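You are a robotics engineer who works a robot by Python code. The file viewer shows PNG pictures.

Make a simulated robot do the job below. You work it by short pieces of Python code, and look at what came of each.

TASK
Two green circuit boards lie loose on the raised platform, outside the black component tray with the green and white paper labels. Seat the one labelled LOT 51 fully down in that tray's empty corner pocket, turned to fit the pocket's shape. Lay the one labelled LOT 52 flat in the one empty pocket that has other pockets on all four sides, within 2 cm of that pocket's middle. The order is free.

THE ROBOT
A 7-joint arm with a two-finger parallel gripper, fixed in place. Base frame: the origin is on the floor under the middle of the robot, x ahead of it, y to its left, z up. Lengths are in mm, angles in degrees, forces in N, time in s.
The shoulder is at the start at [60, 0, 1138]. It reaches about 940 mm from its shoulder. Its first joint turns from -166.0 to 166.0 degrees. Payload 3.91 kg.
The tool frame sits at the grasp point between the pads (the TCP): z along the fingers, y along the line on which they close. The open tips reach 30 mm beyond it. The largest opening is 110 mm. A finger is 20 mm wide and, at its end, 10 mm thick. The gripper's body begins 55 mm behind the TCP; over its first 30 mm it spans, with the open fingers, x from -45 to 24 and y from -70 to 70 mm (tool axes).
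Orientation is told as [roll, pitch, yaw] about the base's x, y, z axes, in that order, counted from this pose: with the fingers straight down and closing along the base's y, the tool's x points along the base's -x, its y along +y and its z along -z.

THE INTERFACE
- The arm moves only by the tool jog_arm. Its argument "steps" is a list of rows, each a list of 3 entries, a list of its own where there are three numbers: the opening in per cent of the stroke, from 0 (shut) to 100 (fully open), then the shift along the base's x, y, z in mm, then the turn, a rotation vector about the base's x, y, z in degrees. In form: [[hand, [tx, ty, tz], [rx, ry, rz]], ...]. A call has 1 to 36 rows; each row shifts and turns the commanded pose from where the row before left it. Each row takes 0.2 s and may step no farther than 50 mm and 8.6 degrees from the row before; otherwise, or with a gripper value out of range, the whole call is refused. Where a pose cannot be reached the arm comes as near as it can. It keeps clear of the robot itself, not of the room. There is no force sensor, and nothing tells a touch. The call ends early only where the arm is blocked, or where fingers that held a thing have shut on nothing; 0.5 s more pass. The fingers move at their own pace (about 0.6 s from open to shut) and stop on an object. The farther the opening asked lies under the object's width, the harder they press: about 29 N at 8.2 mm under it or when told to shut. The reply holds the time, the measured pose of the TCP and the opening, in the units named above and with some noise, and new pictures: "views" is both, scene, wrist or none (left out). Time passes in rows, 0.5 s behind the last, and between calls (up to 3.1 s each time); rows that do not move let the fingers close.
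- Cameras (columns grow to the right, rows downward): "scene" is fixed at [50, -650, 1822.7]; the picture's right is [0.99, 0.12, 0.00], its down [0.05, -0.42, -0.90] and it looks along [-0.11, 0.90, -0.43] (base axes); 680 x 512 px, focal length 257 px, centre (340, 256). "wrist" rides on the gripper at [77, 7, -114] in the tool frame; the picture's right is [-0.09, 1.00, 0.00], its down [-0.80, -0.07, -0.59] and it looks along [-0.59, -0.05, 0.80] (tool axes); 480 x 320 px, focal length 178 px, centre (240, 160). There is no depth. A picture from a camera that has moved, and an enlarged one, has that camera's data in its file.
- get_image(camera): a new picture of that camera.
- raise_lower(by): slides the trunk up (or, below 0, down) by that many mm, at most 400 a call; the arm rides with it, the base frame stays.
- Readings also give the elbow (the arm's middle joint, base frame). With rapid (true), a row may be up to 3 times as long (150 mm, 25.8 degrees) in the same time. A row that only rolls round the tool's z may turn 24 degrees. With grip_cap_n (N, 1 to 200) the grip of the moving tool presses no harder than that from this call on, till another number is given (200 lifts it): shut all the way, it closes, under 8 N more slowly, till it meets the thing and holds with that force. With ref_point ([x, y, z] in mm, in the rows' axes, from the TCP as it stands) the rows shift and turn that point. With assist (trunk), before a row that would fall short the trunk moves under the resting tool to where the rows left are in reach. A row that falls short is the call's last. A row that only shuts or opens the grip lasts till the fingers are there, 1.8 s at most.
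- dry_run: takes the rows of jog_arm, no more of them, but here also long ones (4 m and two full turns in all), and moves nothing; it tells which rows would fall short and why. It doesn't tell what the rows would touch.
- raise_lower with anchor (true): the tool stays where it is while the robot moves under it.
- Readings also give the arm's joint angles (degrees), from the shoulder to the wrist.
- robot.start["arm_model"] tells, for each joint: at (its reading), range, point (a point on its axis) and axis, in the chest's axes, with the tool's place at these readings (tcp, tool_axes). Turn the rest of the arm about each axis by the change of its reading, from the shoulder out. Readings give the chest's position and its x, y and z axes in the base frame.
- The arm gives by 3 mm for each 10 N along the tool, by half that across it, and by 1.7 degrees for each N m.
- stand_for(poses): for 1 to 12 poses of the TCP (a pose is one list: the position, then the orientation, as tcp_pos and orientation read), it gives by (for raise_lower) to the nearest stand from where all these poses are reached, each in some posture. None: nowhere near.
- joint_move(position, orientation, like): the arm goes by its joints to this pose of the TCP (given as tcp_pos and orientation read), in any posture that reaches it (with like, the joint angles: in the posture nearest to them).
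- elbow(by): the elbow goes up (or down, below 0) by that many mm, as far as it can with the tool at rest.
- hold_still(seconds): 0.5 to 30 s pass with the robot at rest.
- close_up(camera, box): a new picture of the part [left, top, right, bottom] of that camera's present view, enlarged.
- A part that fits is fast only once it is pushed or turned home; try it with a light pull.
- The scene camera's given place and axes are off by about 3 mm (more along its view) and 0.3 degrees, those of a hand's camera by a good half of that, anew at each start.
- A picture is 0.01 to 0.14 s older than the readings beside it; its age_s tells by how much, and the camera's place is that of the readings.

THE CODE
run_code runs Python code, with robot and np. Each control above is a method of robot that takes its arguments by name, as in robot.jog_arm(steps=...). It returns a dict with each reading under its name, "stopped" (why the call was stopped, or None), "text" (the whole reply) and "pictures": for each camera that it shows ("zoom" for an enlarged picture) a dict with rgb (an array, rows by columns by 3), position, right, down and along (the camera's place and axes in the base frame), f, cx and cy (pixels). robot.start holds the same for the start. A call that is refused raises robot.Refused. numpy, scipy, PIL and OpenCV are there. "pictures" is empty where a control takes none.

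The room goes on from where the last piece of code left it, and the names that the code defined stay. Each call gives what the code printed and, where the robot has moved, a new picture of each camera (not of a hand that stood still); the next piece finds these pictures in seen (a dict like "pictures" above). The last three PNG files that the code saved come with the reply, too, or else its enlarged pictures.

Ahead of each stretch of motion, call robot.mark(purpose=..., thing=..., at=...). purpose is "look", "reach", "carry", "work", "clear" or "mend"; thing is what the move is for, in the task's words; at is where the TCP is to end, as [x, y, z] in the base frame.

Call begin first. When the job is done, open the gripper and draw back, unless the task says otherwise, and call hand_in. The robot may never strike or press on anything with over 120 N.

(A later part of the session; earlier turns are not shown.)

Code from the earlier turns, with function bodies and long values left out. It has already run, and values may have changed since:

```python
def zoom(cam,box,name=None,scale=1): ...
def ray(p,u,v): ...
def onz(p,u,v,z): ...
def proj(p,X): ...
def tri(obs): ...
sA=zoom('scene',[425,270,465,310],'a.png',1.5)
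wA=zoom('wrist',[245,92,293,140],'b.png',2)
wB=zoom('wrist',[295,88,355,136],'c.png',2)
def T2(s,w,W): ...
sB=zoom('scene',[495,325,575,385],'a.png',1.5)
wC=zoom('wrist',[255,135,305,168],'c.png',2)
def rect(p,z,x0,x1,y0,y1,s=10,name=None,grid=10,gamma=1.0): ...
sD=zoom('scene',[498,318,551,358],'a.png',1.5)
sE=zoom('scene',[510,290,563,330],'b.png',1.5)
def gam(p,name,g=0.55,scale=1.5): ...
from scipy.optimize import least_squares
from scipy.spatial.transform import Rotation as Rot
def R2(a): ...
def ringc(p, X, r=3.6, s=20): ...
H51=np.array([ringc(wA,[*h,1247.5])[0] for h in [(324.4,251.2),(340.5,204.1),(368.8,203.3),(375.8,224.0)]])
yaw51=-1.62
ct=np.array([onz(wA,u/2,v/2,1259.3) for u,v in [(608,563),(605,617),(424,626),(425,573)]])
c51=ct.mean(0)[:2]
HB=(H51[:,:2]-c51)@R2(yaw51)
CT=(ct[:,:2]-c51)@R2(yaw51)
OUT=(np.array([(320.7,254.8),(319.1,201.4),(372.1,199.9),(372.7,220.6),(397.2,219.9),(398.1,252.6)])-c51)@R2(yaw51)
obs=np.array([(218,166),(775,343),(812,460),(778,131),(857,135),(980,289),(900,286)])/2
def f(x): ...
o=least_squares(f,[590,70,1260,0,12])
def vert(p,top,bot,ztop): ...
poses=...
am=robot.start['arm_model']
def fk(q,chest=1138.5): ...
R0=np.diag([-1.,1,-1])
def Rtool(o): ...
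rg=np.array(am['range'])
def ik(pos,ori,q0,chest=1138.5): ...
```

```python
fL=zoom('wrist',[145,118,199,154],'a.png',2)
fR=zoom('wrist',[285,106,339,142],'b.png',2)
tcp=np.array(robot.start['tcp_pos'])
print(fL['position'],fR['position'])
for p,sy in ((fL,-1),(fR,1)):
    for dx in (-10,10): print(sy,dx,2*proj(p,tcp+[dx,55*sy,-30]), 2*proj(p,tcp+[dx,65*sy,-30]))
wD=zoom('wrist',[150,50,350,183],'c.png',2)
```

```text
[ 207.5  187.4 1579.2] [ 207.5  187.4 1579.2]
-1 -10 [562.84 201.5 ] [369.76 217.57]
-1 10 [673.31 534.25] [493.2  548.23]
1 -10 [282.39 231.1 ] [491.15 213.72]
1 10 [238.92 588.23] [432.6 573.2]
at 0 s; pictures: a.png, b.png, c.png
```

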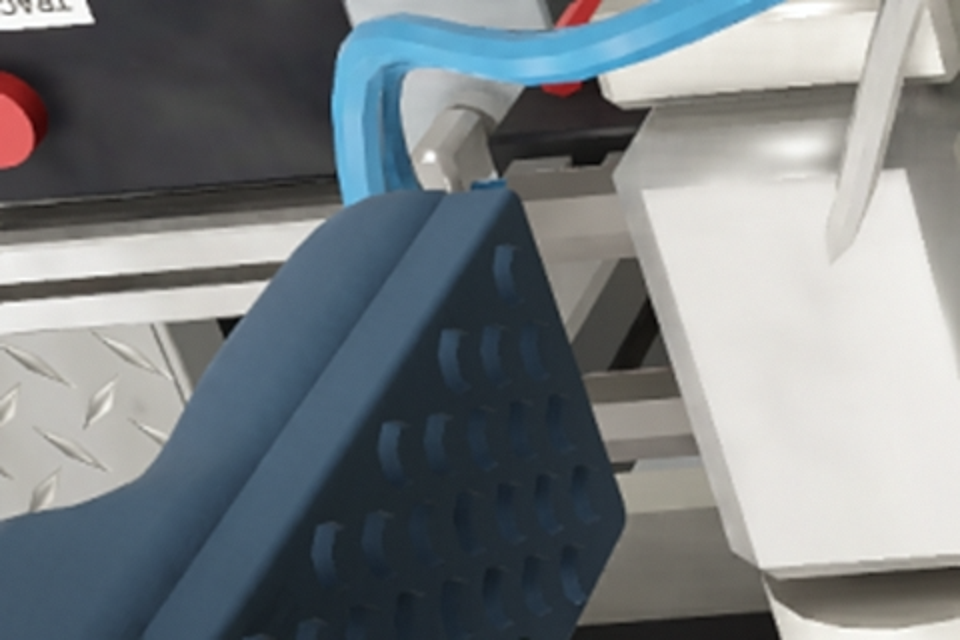

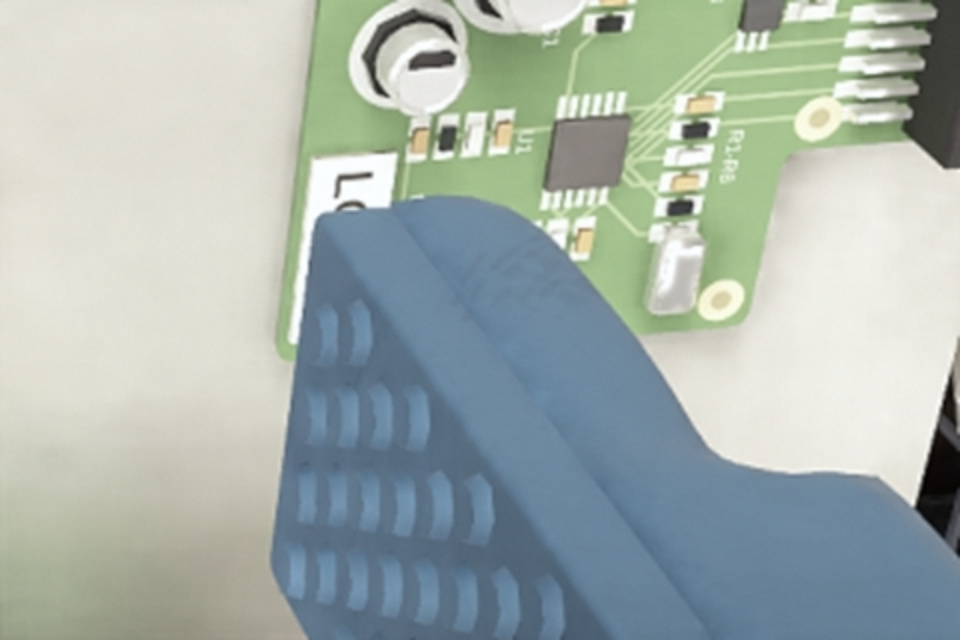

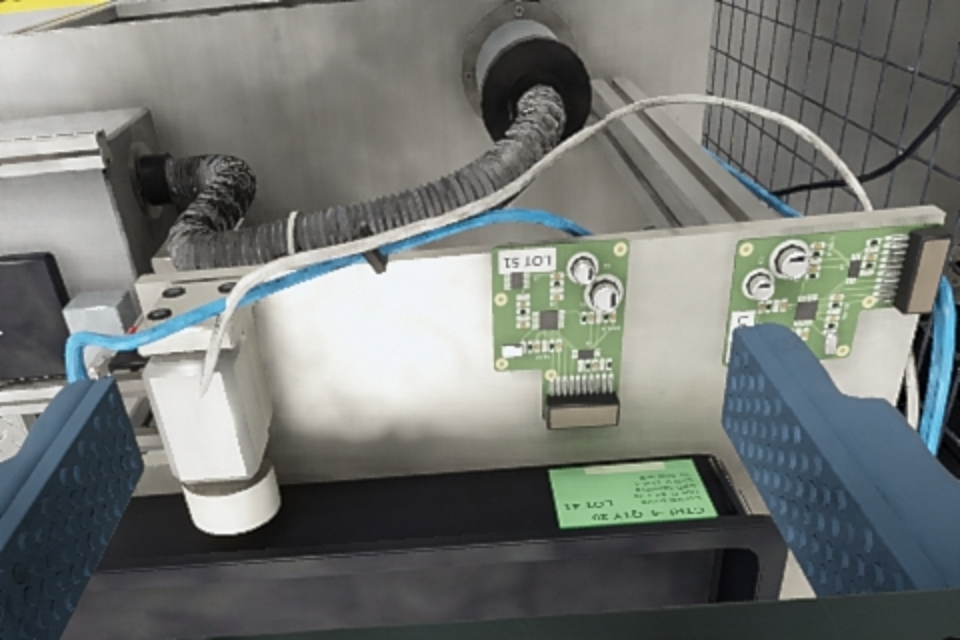

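```python
from scipy.interpolate import PchipInterpolator
st=robot.start
def plan(wps,ori,hand0,hand1,vmax=38,nmin=2,rwin=(0,1),hwin=(0,1),frm=None):
    p0=np.array(st['tcp_pos'],float) if frm is None else np.array(frm[0],float)
    o0=st['orientation'] if frm is None else frm[1]
    P=np.vstack([p0]+[np.array(w,float) for w in wps])
    d=np.r_[0,np.cumsum(np.linalg.norm(np.diff(P,axis=0),axis=1))]
    cs=PchipInterpolator(d/d[-1],P)
    rv=np.zeros(3) if ori is None else np.degrees(Rot.from_matrix(Rtool(ori)@Rtool(o0).T).as_rotvec())
    n=nmin
    while True:
        k=np.arange(n); w=np.minimum(1,np.minimum(k+0.7,n-k-0.3)/2.5); s=np.r_[0,np.cumsum(w)/w.sum()]
        X=cs(s); fr=np.clip((s-rwin[0])/(rwin[1]-rwin[0]),0,1)
        if np.linalg.norm(np.diff(X,axis=0),axis=1).max()<=vmax and np.diff(fr).max()*np.linalg.norm(rv)<=8.3: break
        n+=1
    fh=np.clip((s-hwin[0])/(hwin[1]-hwin[0]),0,1)
    rows=[[float(hand0+(hand1-hand0)*fh[i+1]),[float(a) for a in X[i+1]-X[i]],[float(a) for a in rv*(fr[i+1]-fr[i])]] for i in range(n)]
    return rows,X
def run(rows,**kw):
    global st
    st=robot.jog_arm(steps=rows,**kw); print(st['text']); return st
rows,X=plan([[380,232,1350],[390,236.5,1314]],[0,0,-1.6],100,40)
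print(X); print(robot.dry_run(steps=rows)['text'])
robot.mark(purpose='reach',thing='circuit board LOT 51',at=[390,236.5,1284])
run(rows)
g1=zoom('wrist',[180,70,300,150],'a.png',2)
g1b=zoom('wrist',[200,105,280,158],'b.png',2)
s1=zoom('scene',[430,265,483,305],'c.png',1.5)
```

```text
[[ 285.3   179.6  1464.2 ]
 [ 293.2   184.17 1459.09]
 [ 311.13  194.48 1445.64]
 [ 334.31  207.66 1423.46]
 [ 353.78  218.46 1398.91]
 [ 369.65  226.88 1372.53]
 [ 381.97  232.93 1344.74]
 [ 388.02  235.68 1323.24]
 [ 390.    236.5  1314.  ]]
every row is in reach
t: 2.0
tcp_pos: [388.6, 235.7, 1313.0]
orientation: [-0.1, 0.1, -1.6]
width: 44.0
joint angles: [-17.5, 2.3, 18.8, 93.6, -0.8, 84.2, 37.9]
elbow: [104.4, 29.0, 1518.3]
joints allow a turn about the tool's z of: [130.0, -210.0]
trunk travel left (down, up): [-583.0, 27.0]
chest position: [-0.0, -0.1, 1138.5]
chest axes: [[1.0, 0.0, 0.0], [0.0, 1.0, 0.0], [0.0, 0.0, 1.0]]
at 2 s; pictures: scene, wrist, a.png, b.png, c.png
```

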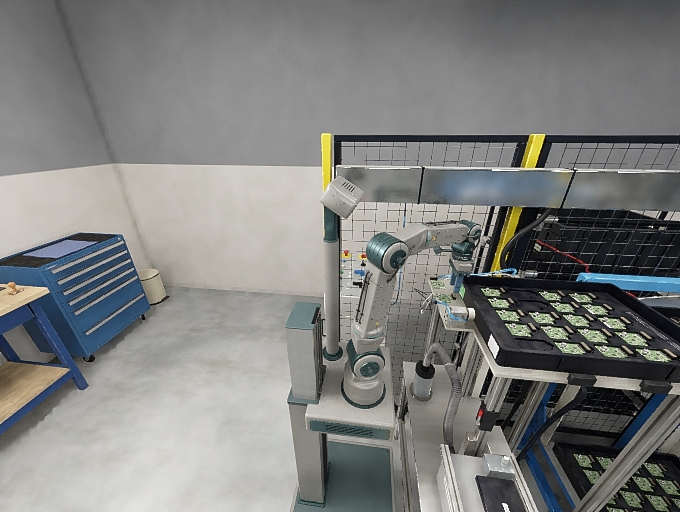

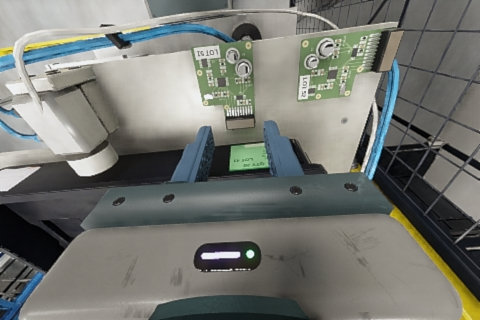

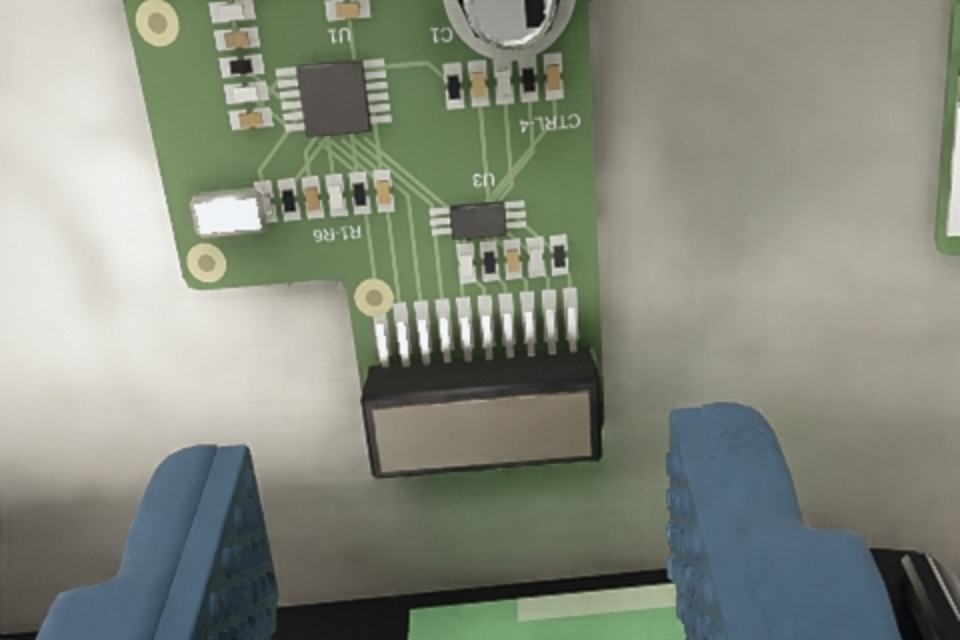

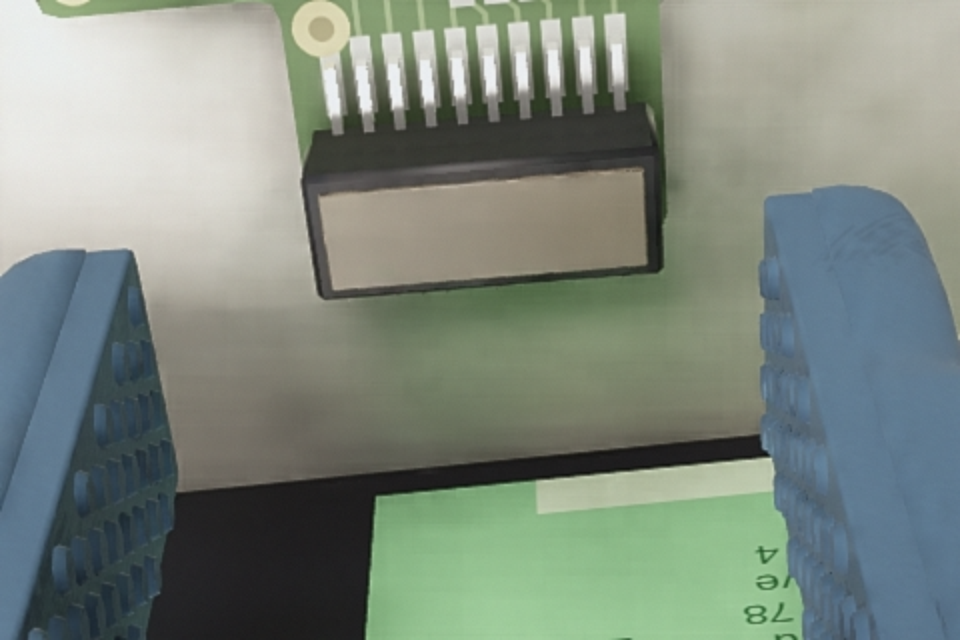

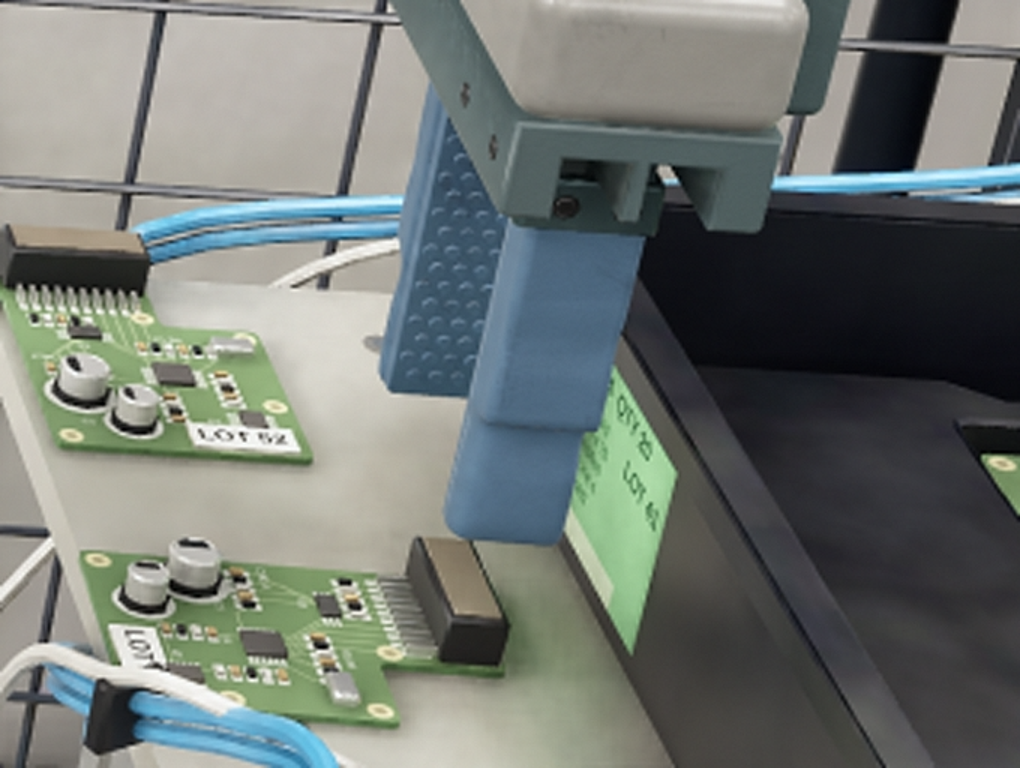

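```python
g1c=zoom('wrist',[170,38,290,132])
g1d=zoom('wrist',[290,25,410,105],'a.png',2)
for p in (g1,g1b,g1c,g1d,seen['wrist']): print(p['position'],np.array(p['along'])*100,np.array(p['right'])*100)
for h in H51:
    a=ringc(wA,h)[1]; b=ringc(g1c,h)[1]
    print(tri([(wA,*a),(g1c,*b)]))
for h in [(328.7,300,1247.7),(375.4,345.7,1247.7),(354.6,352.2,1247.7)]:
    a=ringc(wB,h)[1]; b=ringc(g1d,h)[1]
    print(tri([(wB,*a),(g1d,*b)]))
for a,b in zip([(608,563),(605,617),(424,626),(425,573)],[(643,169),(647,263),(333,290),(319,195)]):
    print('ct',tri([(wA,a[0]/2,a[1]/2),(g1b,b[0]/2,b[1]/2)]))
# fingertips in tool frame
def totool(p,s):
    Rm=Rtool(s['orientation']); q=dict(p); q['position']=Rm.T@(np.array(p['position'])-s['tcp_pos'])
    for k in ('right','down','along'): q[k]=Rm.T@np.array(p[k])
    return q
tL,tR,tG=totool(fL,robot.start),totool(fR,robot.start),totool(g1b,st)
print(tL['position'],tG['position'])
for k in ('position','right','down','along'): tG[k]=tL[k]
ob=[(tL,-55,1,(516,189)),(tL,-55,-1,(628,520)),(tR,55,1,(316,211)),(tR,55,-1,(271,570)),(tG,-22,1,(133,249)),(tG,-22,-1,(180,480)),(tG,22,1,(765,196))]
def f(x): return np.concatenate([2*proj(p,[x[0]+sx*x[3],y+np.sign(y)*x[4]+x[1],x[2]])-uv for p,y,sx,uv in ob])
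o=least_squares(f,[0,0,30,10,1]); print(o.x,o.fun)
```

```text
[ 311.7  244.3 1429. ] [ 59.22  -6.94 -80.29] [11.53 99.33 -0.08]
[ 311.7  244.3 1429. ] [ 59.22  -6.94 -80.29] [11.53 99.33 -0.08]
[ 311.7  244.3 1429. ] [ 59.22  -6.94 -80.29] [11.53 99.33 -0.08]
[ 311.7  244.3 1429. ] [ 59.22  -6.94 -80.29] [11.53 99.33 -0.08]
[ 311.7  244.3 1429. ] [ 59.22  -6.94 -80.29] [11.53 99.33 -0.08]
(array([ 324.43,  250.53, 1248.17]), [0.688097884731098, 0.6880978847311169])
(array([ 340.23,  203.73, 1249.1 ]), [0.5539174582078261, 0.5539174582078216])
(array([ 367.95,  203.03, 1250.05]), [0.4317526282929382, 0.43175262829291333])
(array([ 374.92,  223.63, 1250.53]), [0.4586433686055894, 0.4586433686056867])
(array([ 329.25,  299.71, 1246.26]), [0.7782793321139352, 0.7782793321140666])
(array([ 378.37,  348.24, 1241.  ]), [0.6743876821887247, 0.6743876821886383])
(array([ 355.65,  353.49, 1244.17]), [0.595833316922249, 0.595833316922485])
ct (array([ 384.92,  249.49, 1262.66]), [0.6029385138497745, 0.6029385138498914])
ct (array([ 392.21,  248.97, 1265.63]), [0.3340719956010039, 0.33407199560109013])
ct (array([ 393.02,  222.12, 1262.77]), [0.34978251431497276, 0.3497825143152305])
ct (array([ 384.43,  222.32, 1262.06]), [0.5038155301910089, 0.5038155301909742])
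[  77.8    7.8 -115. ] [  77.31    6.25 -115.88]
[ 2.34 -0.17 27.36  9.76  0.82] [-0.5   0.2   0.91  1.83  0.48  0.41 -0.34 -0.66  0.06 -0.42 -0.57 -2.03
 -0.29 -0.16]
at 2 s; pictures: a.png
```

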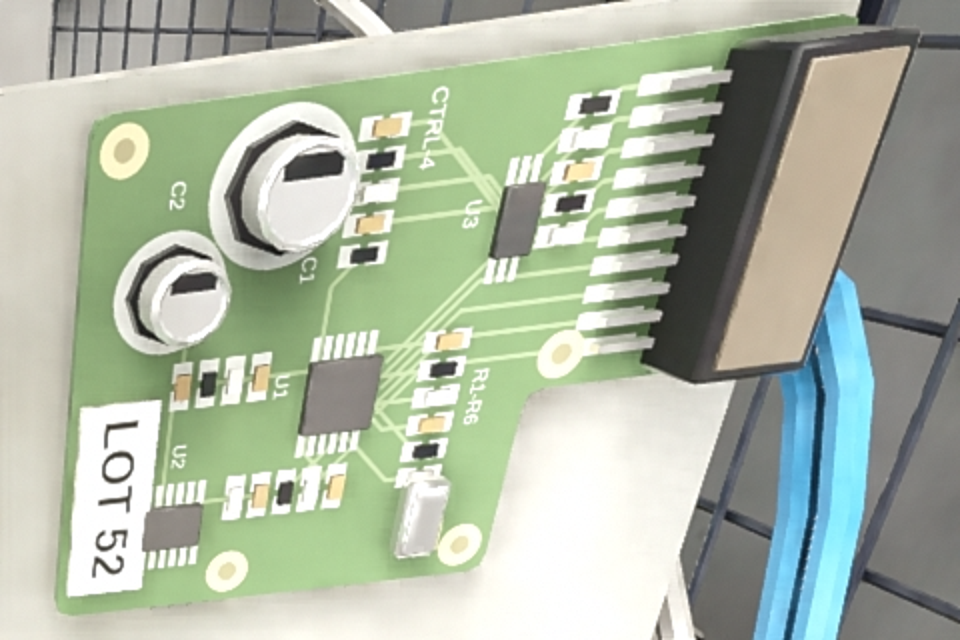

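```python
im=rect(g1c,1247.5,310,410,190,265,12,'a.png')
rect(g1d,1247.5,315,390,290,390,10,'b.png')
s1b=zoom('scene',[444,280,464,295],'c.png',1.5)
```

```text
at 2 s; pictures: a.png, b.png, c.png
```

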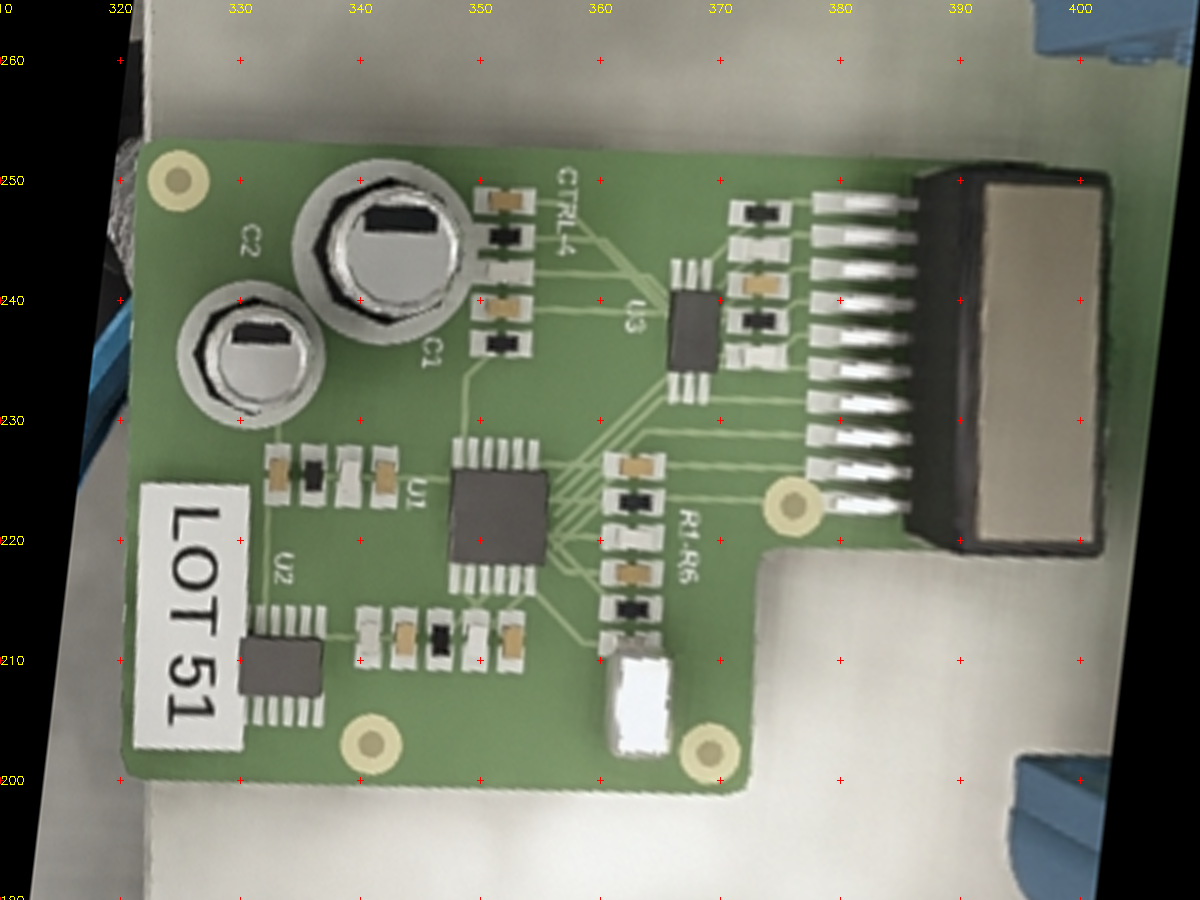

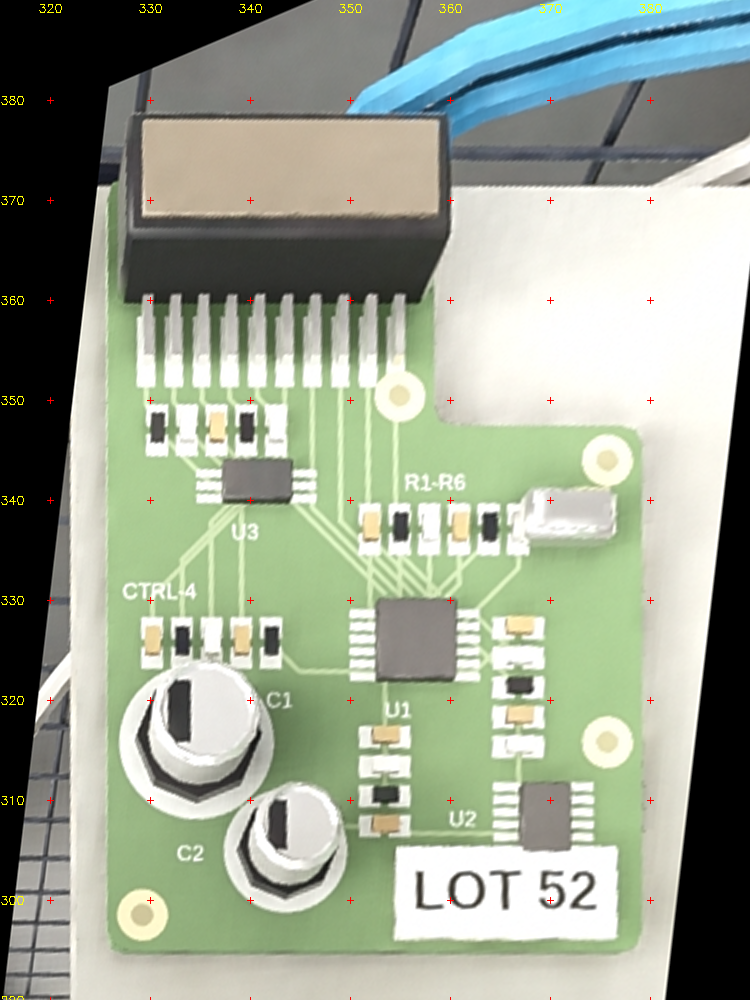

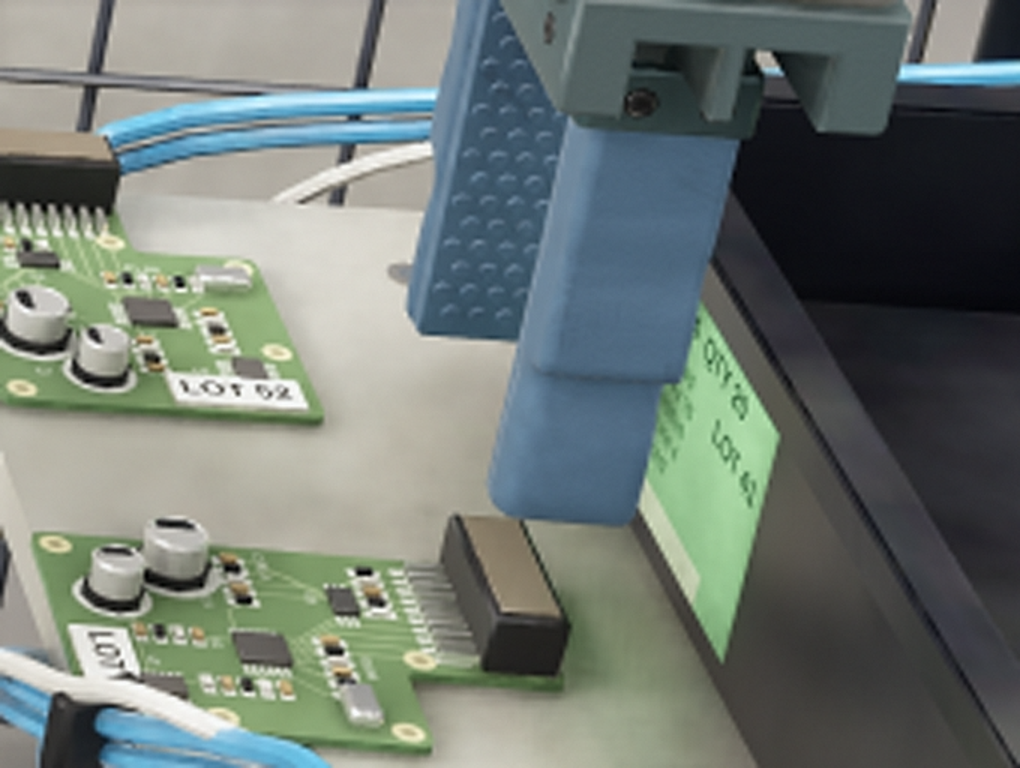

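```python
zb=1429-183.7
Hn=np.array([ringc(g1c,[*h,zb])[0] for h in [(325,250),(341.3,202.5),(369.8,201.8),(376.9,222.6)]])
ctn=np.array([onz(g1b,u/2,v/2,zb+11.7) for u,v in [(643,169),(647,263),(333,290),(319,195)]]); cc=ctn.mean(0); print(Hn,ctn,cc)
yb=np.degrees(np.arctan2(*(Hn[2]-Hn[1])[[1,0]])); print('yaw',yb)
HB=(Hn[:,:2]-cc[:2])@R2(yb); CT=(ctn[:,:2]-cc[:2])@R2(yb); print(HB,CT)
# tip centre in camera axes
Cax=np.array([tL['right'],tL['down'],tL['along']]); tipc=Cax@(o.x[:3]-tL['position']); print(tipc)
def axes(p): return np.array([p['right'],p['down'],p['along']])
tipw=g1b['position']+axes(g1b).T@tipc; print('tip centre',tipw,'conn - tip',cc-tipw)
# scene check
Rm=Rot.from_euler('z',-1.6,degrees=True).as_matrix()
fc=tipw+Rm@[-9.76,22.8,0]
print('finger pred',1.5*proj(s1b,fc),'obs 421,333')
print('holes pred',1.5*proj(s1b,Hn[[0,2,3]]),'obs (55,544),(408,732),(421,660)')
print('ct pred',1.5*proj(s1b,ctn),'obs (468,518),(519,519),(559,612),(503,610)')
print('px per mm z',1.5*(proj(s1b,fc+[0,0,1])-proj(s1b,fc)))
```

```text
[[ 324.97  250.04 1245.3 ]
 [ 341.27  202.49 1245.3 ]
 [ 369.84  201.69 1245.3 ]
 [ 377.11  222.7  1245.3 ]] [[ 387.98  249.34 1257.  ]
 [ 396.81  249.07 1257.  ]
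 [ 396.22  221.21 1257.  ]
 [ 387.15  221.42 1257.  ]] [ 392.04  235.26 1257.  ]
yaw -1.608010717419333
[[-67.46  12.89]
 [-49.84 -34.18]
 [-21.25 -34.18]
 [-14.57 -12.97]] [[ -4.45  13.96]
 [  4.38  13.94]
 [  4.57 -13.92]
 [ -4.5  -13.97]]
[ -1.54 -23.8  159.55]
tip centre [ 387.02  233.88 1286.71] conn - tip [  5.02   1.38 -29.71]
finger pred [441.07 344.05] obs 421,333
holes pred [[ 74.76 558.38]
 [432.84 748.68]
 [445.16 675.38]] obs (55,544),(408,732),(421,660)
ct pred [[483.85 527.21]
 [540.33 531.77]
 [585.52 628.34]
 [526.06 623.64]] obs (468,518),(519,519),(559,612),(503,610)
px per mm z [ 1.13 -5.23]
at 2 s; pictures: none, as the robot has not moved
```

```python
p=np.array(st['tcp_pos'])
rows,X=plan([p+[4.2,1.2,-18],p+[4.7,1.4,-34.8]],None,40,40,vmax=14)
robot.mark(purpose='reach',thing='circuit board LOT 51',at=[float(a) for a in X[-1]])
run(rows)
g2=zoom('wrist',[160,50,310,170],'a.png',2)
s2=zoom('scene',[444,280,464,295],'b.png',1.5)
```

```text
t: 3.3
tcp_pos: [394.2, 238.1, 1278.9]
orientation: [-0.2, 0.1, -1.6]
width: 44.0
joint angles: [-17.6, 3.5, 18.8, 98.1, -1.2, 78.6, 38.2]
elbow: [108.8, 28.2, 1513.6]
joints allow a turn about the tool's z of: [130.0, -210.0]
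trunk travel left (down, up): [-583.0, 27.0]
chest position: [0.1, 0.0, 1138.5]
chest axes: [[1.0, 0.0, -0.0001], [0.0, 1.0, -0.0002], [0.0001, 0.0002, 1.0]]
at 3 s; pictures: scene, wrist, a.png, b.png
```

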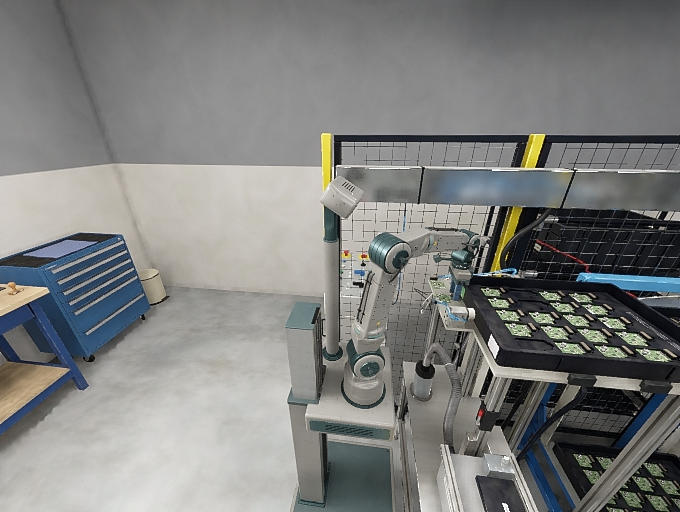

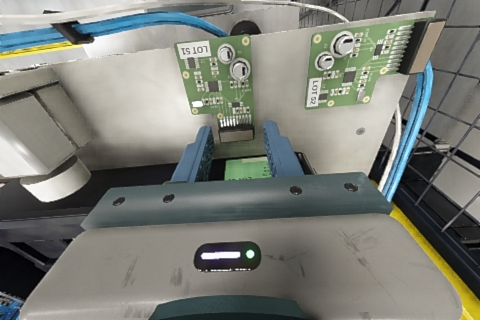

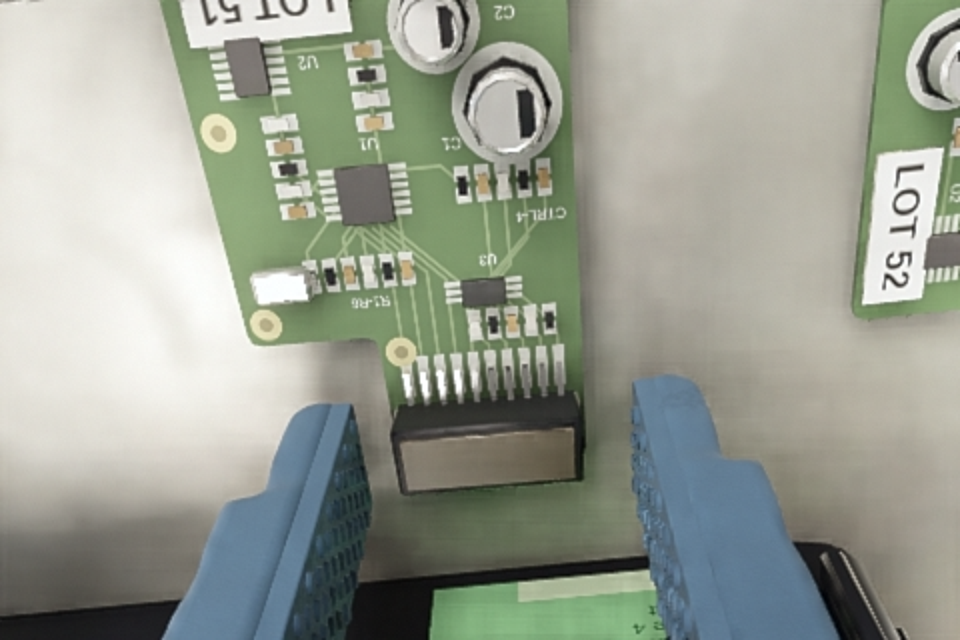

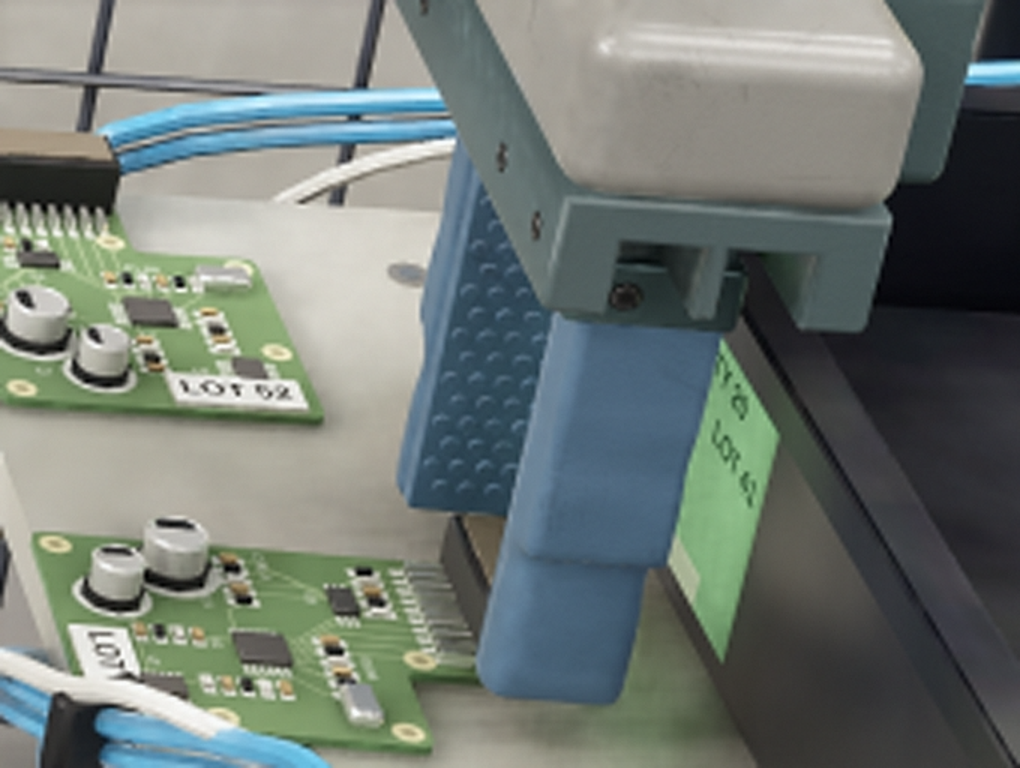

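```python
HB3=np.c_[HB,np.full(4,-11.7)]; CT3=np.c_[CT,np.zeros(4)]
def tipw_(p): return p['position']+axes(p).T@tipc
def boardfit(p,c,yaw,idx=(0,1,2,3),free=False,tilt=(0,0),extra=None):
    x=np.r_[c,yaw,tilt].astype(float); idx=list(idx)
    def W(x,P): return P@Rot.from_euler('xyz',[x[4],x[5],x[3]],degrees=True).as_matrix().T+x[:3]
    for it in range(3):
        uv=np.array([ringc(p,w)[1] for w in W(x,HB3[idx])]); P=HB3[idx]
        if extra is not None: uv=np.r_[uv,extra]; P=np.r_[P,CT3]
        n=6 if free else 4
        oo=least_squares(lambda y:(proj(p,W(np.r_[y,x[n:]],P))-uv).ravel(),x[:n]); x[:n]=oo.x
    return x,np.abs(oo.fun).max()
g2b=zoom('wrist',[150,32,325,149],'a.png',2)
for fr in (False,True):
    x,e=boardfit(g2b,cc,yb,free=fr); print(x,e,'conn-tip',x[:3]-tipw_(g2b))
g2c=zoom('wrist',[295,10,455,117],'b.png',2)
x,e=boardfit(g2c,[342,366.5,1257],90); print(x,e,'conn52-tip',x[:3]-tipw_(g2c))
print(tipw_(g2b))
```

```text
[ 392.73  236.01 1256.93   -1.7     0.      0.  ] 0.06554836326313307 conn-tip [-0.4  -1.41  5.59]
[ 392.75  236.05 1256.81   -1.71   -0.22    0.05] 0.05059707401716196 conn-tip [-0.39 -1.37  5.47]
[ 343.4   367.63 1256.57   89.78    0.      0.  ] 0.14828569125756985 conn52-tip [-49.73 130.21   5.23]
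[ 393.13  237.42 1251.34]
at 3 s; pictures: a.png, b.png
```

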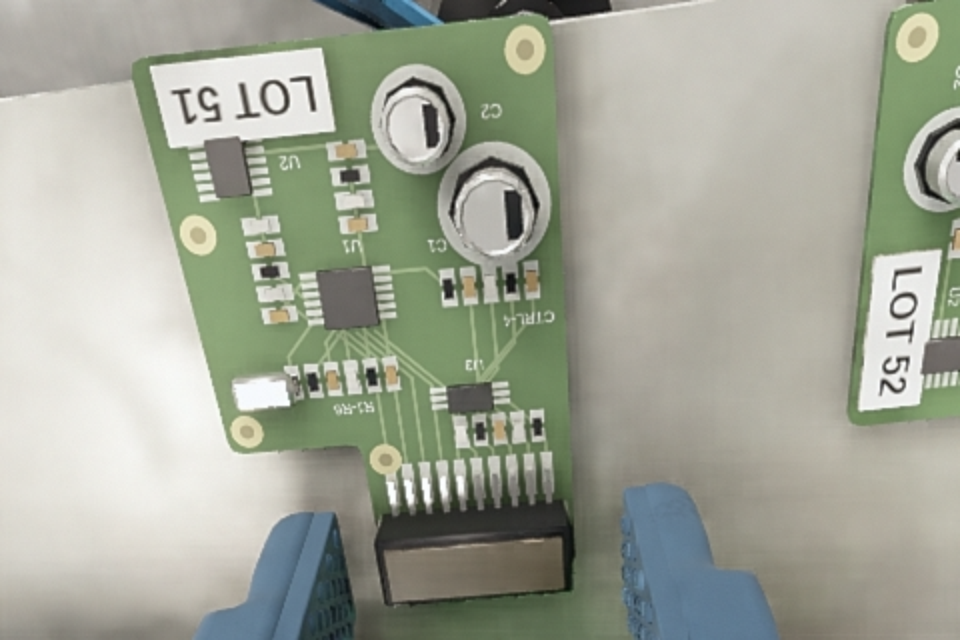

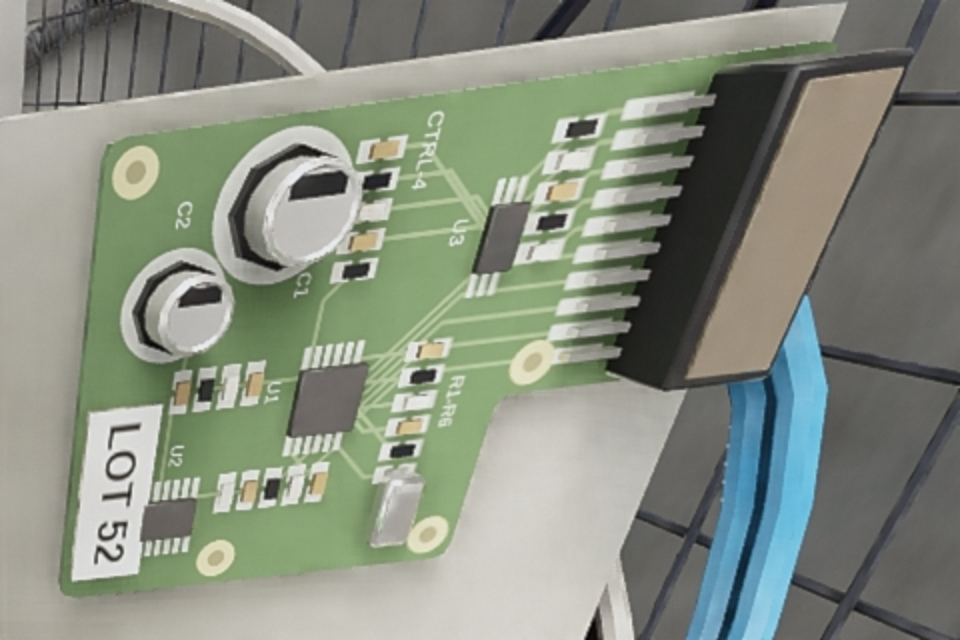

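```python
tcp51=np.array([394.4,238.0,1279.0]); c52_tcp=tcp51+[-49.7,130.2,0]
robot.mark(purpose='reach',thing='circuit board LOT 51',at=[394.4,237,1279])
run([[33,[0,-1.1,0],[0,0,0]],[0,[0,0,0],[0,0,0]]],grip_cap_n=22)
g3=zoom('wrist',[150,32,325,149],'a.png',2)
x,e=boardfit(g3,cc,yb,free=True); print(x,e,'conn-tip',x[:3]-tipw_(g3))
# scene offset near the platform
def sfit(p,c,idx=(0,2,3)):
    return boardfit(p,c,0,idx)
print(onz(sA,421*0+611/1.5,556/1.5,1245.3), Hn[3])
```

```text
t: 4.1
tcp_pos: [395.5, 236.9, 1278.8]
orientation: [-0.2, 0.0, -1.6]
width: 30.1
joint angles: [-17.5, 3.4, 18.7, 98.1, -1.2, 78.7, 38.0]
elbow: [108.8, 28.2, 1513.6]
joints allow a turn about the tool's z of: [130.0, -210.0]
trunk travel left (down, up): [-583.0, 27.0]
chest position: [-0.0, -0.1, 1138.5]
chest axes: [[1.0, 0.0, 0.0], [0.0, 1.0, -0.0001], [0.0, 0.0001, 1.0]]
[ 393.11  234.89 1257.     -1.18   -0.14    0.04] 0.02659224976554242 conn-tip [-0.66  0.01  4.84]
[ 374.38  226.93 1245.3 ] [ 377.11  222.7  1245.3 ]
at 4 s; pictures: scene, wrist, a.png
```

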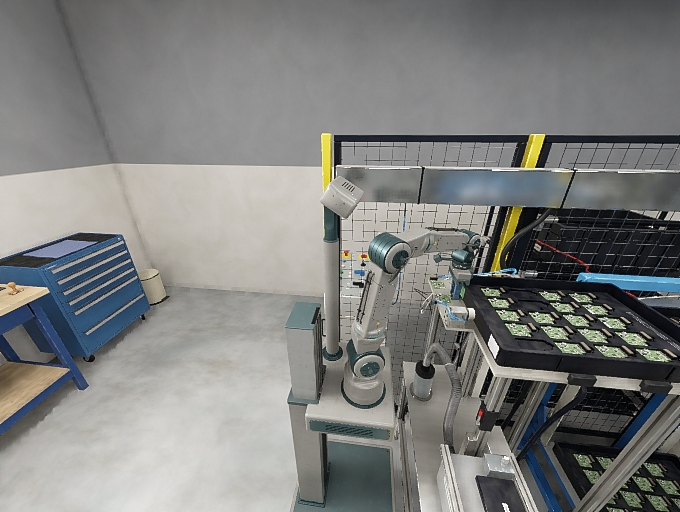

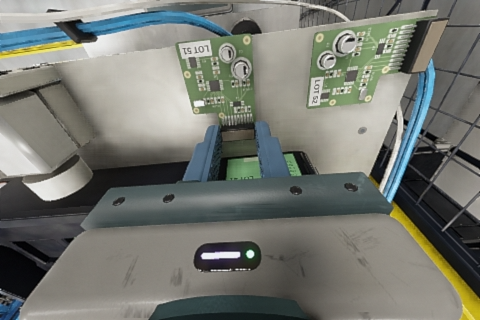

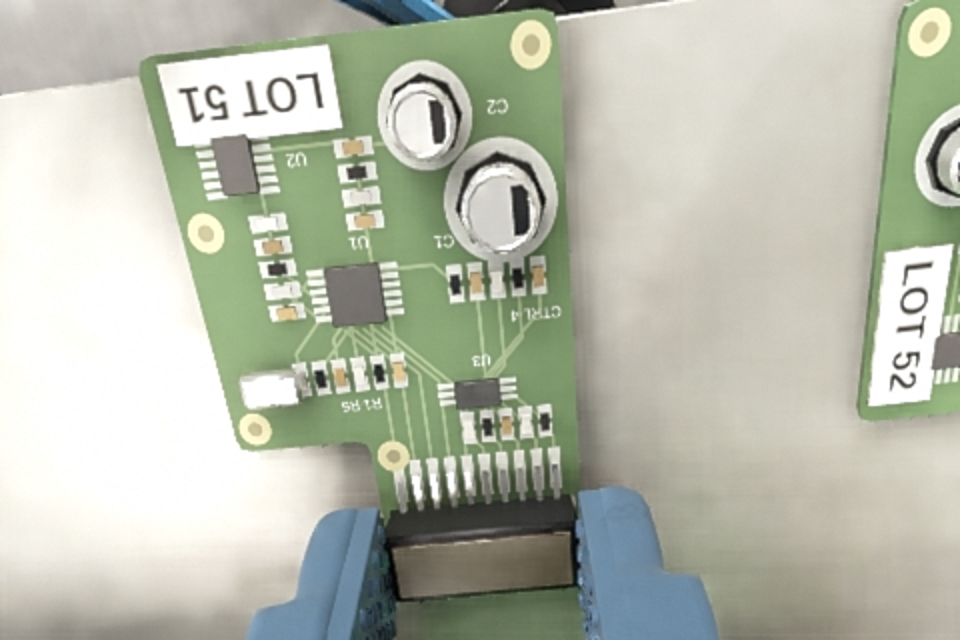

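```python
rows,X=plan([[395,237,1325],[412,212,1364],[500,80,1368],[556,-3,1352],[570,-24,1332]],[0,0,-0.4],0,0,vmax=34,rwin=(0.2,0.9))
print(X); print(robot.dry_run(steps=rows)['text'])
robot.mark(purpose='carry',thing='circuit board LOT 51',at=[570,-24,1305])
run(rows)
g4=zoom('wrist',[150,25,345,155],'a.png',2)
s4=zoom('scene',[485,300,565,360],'b.png',1.5)
```

```text
[[ 395.5   236.9  1278.8 ]
 [ 395.27  236.95 1287.92]
 [ 395.03  236.99 1308.81]
 [ 396.79  234.38 1337.4 ]
 [ 409.1   216.28 1362.44]
 [ 422.46  196.44 1365.23]
 [ 438.16  172.9  1366.43]
 [ 455.5   146.79 1367.25]
 [ 473.55  119.63 1367.75]
 [ 491.34   92.94 1367.97]
 [ 508.28   67.69 1367.6 ]
 [ 525.56   42.11 1364.5 ]
 [ 542.39   17.23 1358.79]
 [ 557.59   -5.38 1350.86]
 [ 566.54  -18.8  1338.29]
 [ 570.    -24.   1332.  ]]
every row is in reach
t: 7.7
tcp_pos: [570.4, -25.8, 1332.2]
orientation: [0.3, 0.1, -0.5]
width: 30.1
joint angles: [5.4, 19.7, 3.6, 67.5, -1.0, 92.8, -1.6]
elbow: [224.1, -13.6, 1483.5]
joints allow a turn about the tool's z of: [180.0, -180.0]
trunk travel left (down, up): [-583.0, 27.0]
chest position: [-0.0, 0.0, 1138.5]
chest axes: [[1.0, 0.0, 0.0], [0.0, 1.0, -0.0002], [0.0, 0.0002, 1.0]]
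at 8 s; pictures: scene, wrist, a.png, b.png
```

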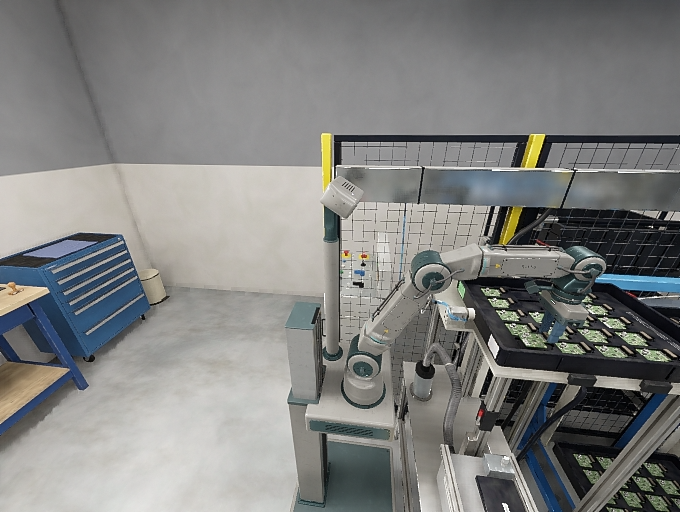

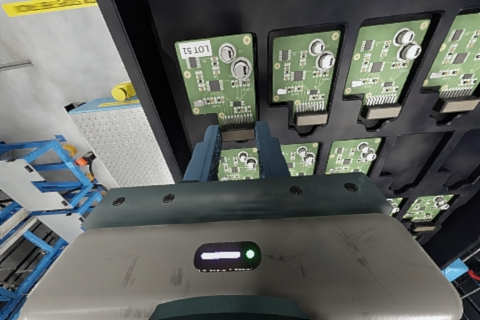

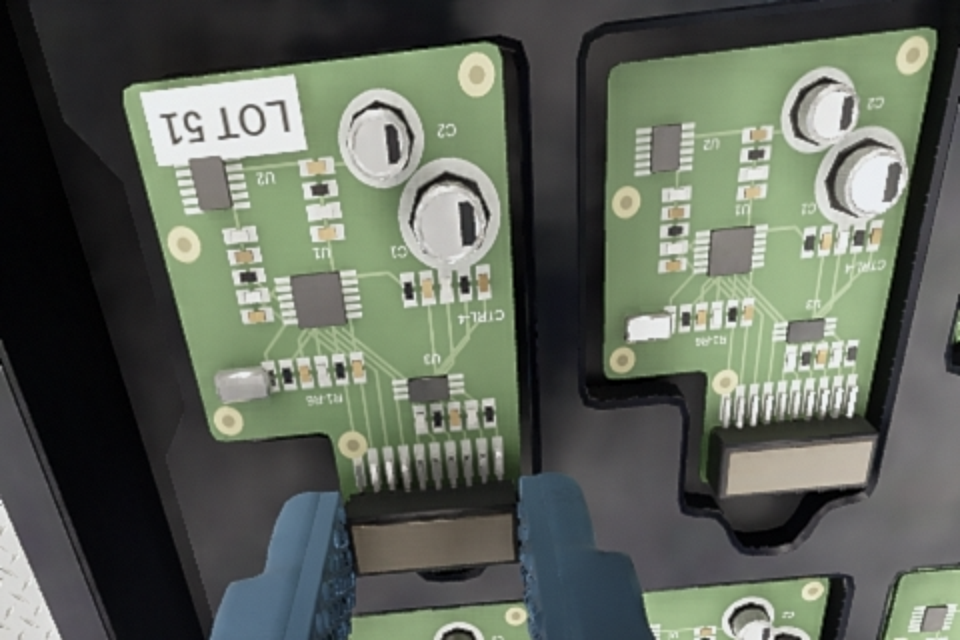

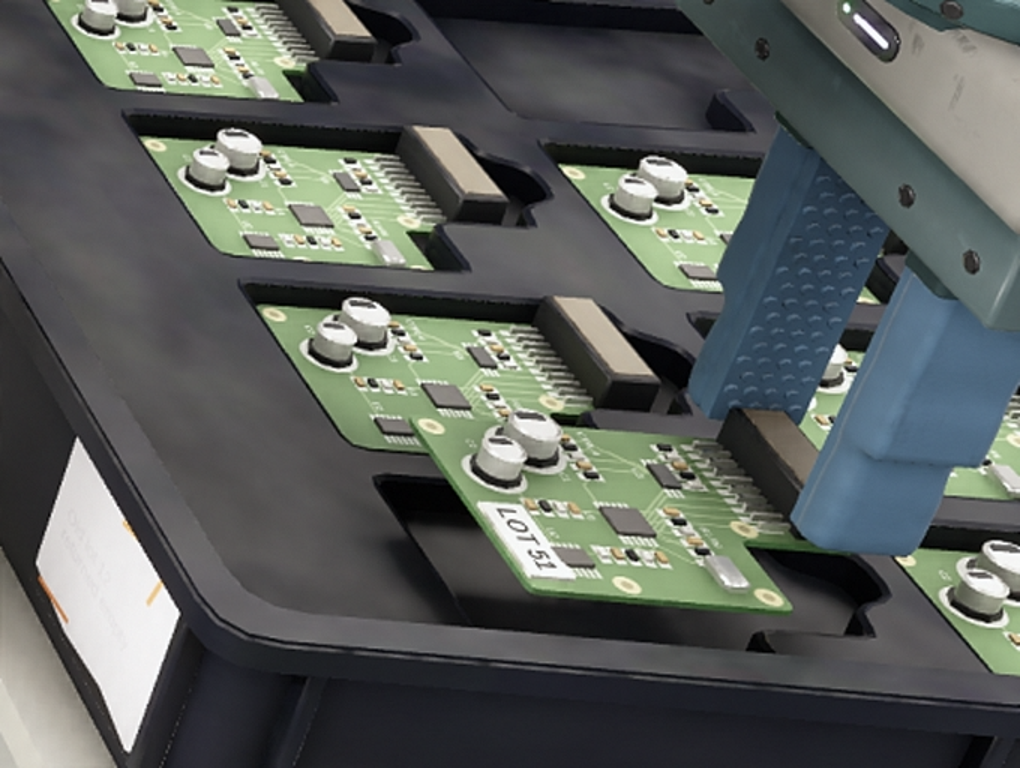

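```python
xh,e=boardfit(g4,tipw_(g4)+[-0.66,0,4.84],0,free=True); print('held',xh,e,xh[:3]-tipw_(g4))
def guess(p,uv,idx,z=1283):
    def f(x):
        return (proj(p,HB3[idx]@Rot.from_euler('z',x[3],degrees=True).as_matrix().T+x[:3])-np.array(uv)).ravel()
    X=onz(p,*uv[0],z-11.7)-HB3[idx[0]]
    return least_squares(f,np.r_[X,0]).x
x0=guess(g4,np.array([(911,56),(626,202),(622,359),(724,382)])/2,[0,1,2,3])
for fr in (False,True):
    xn,e=boardfit(g4,x0[:3],x0[3],free=fr); print('n1',xn,e)
g4b=zoom('wrist',[300,5,480,135],'b.png',2)
for fr in (False,True):
    xn2,e=boardfit(g4b,xn[:3]+[0,70,0],0,free=fr); print('n2',xn2,e)
rect(g4,xn[2]-5.3,480,610,-80,85,7,'a.png',gamma=0.5)
g4c=zoom('wrist',[340,110,480,205],'c.png',2)
print(g4['position'])
```

```text
held [ 568.18  -25.93 1311.07    0.01    0.03    0.15] 0.0931990319686804 [-0.61 -0.07  4.75]
n1 [ 573.81   47.89 1281.8     0.02    0.      0.  ] 0.06580431126729991
n1 [ 573.78   47.86 1281.93    0.01    0.18   -0.18] 0.03153955320593127
n2 [ 573.24  117.34 1281.74    0.      0.      0.  ] 0.0927753027888798
n2 [ 573.24  117.31 1281.76   -0.     -0.08    0.02] 0.07033387933262247
[ 493.6  -17.6 1448.8]
at 8 s; pictures: b.png, a.png, c.png
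```

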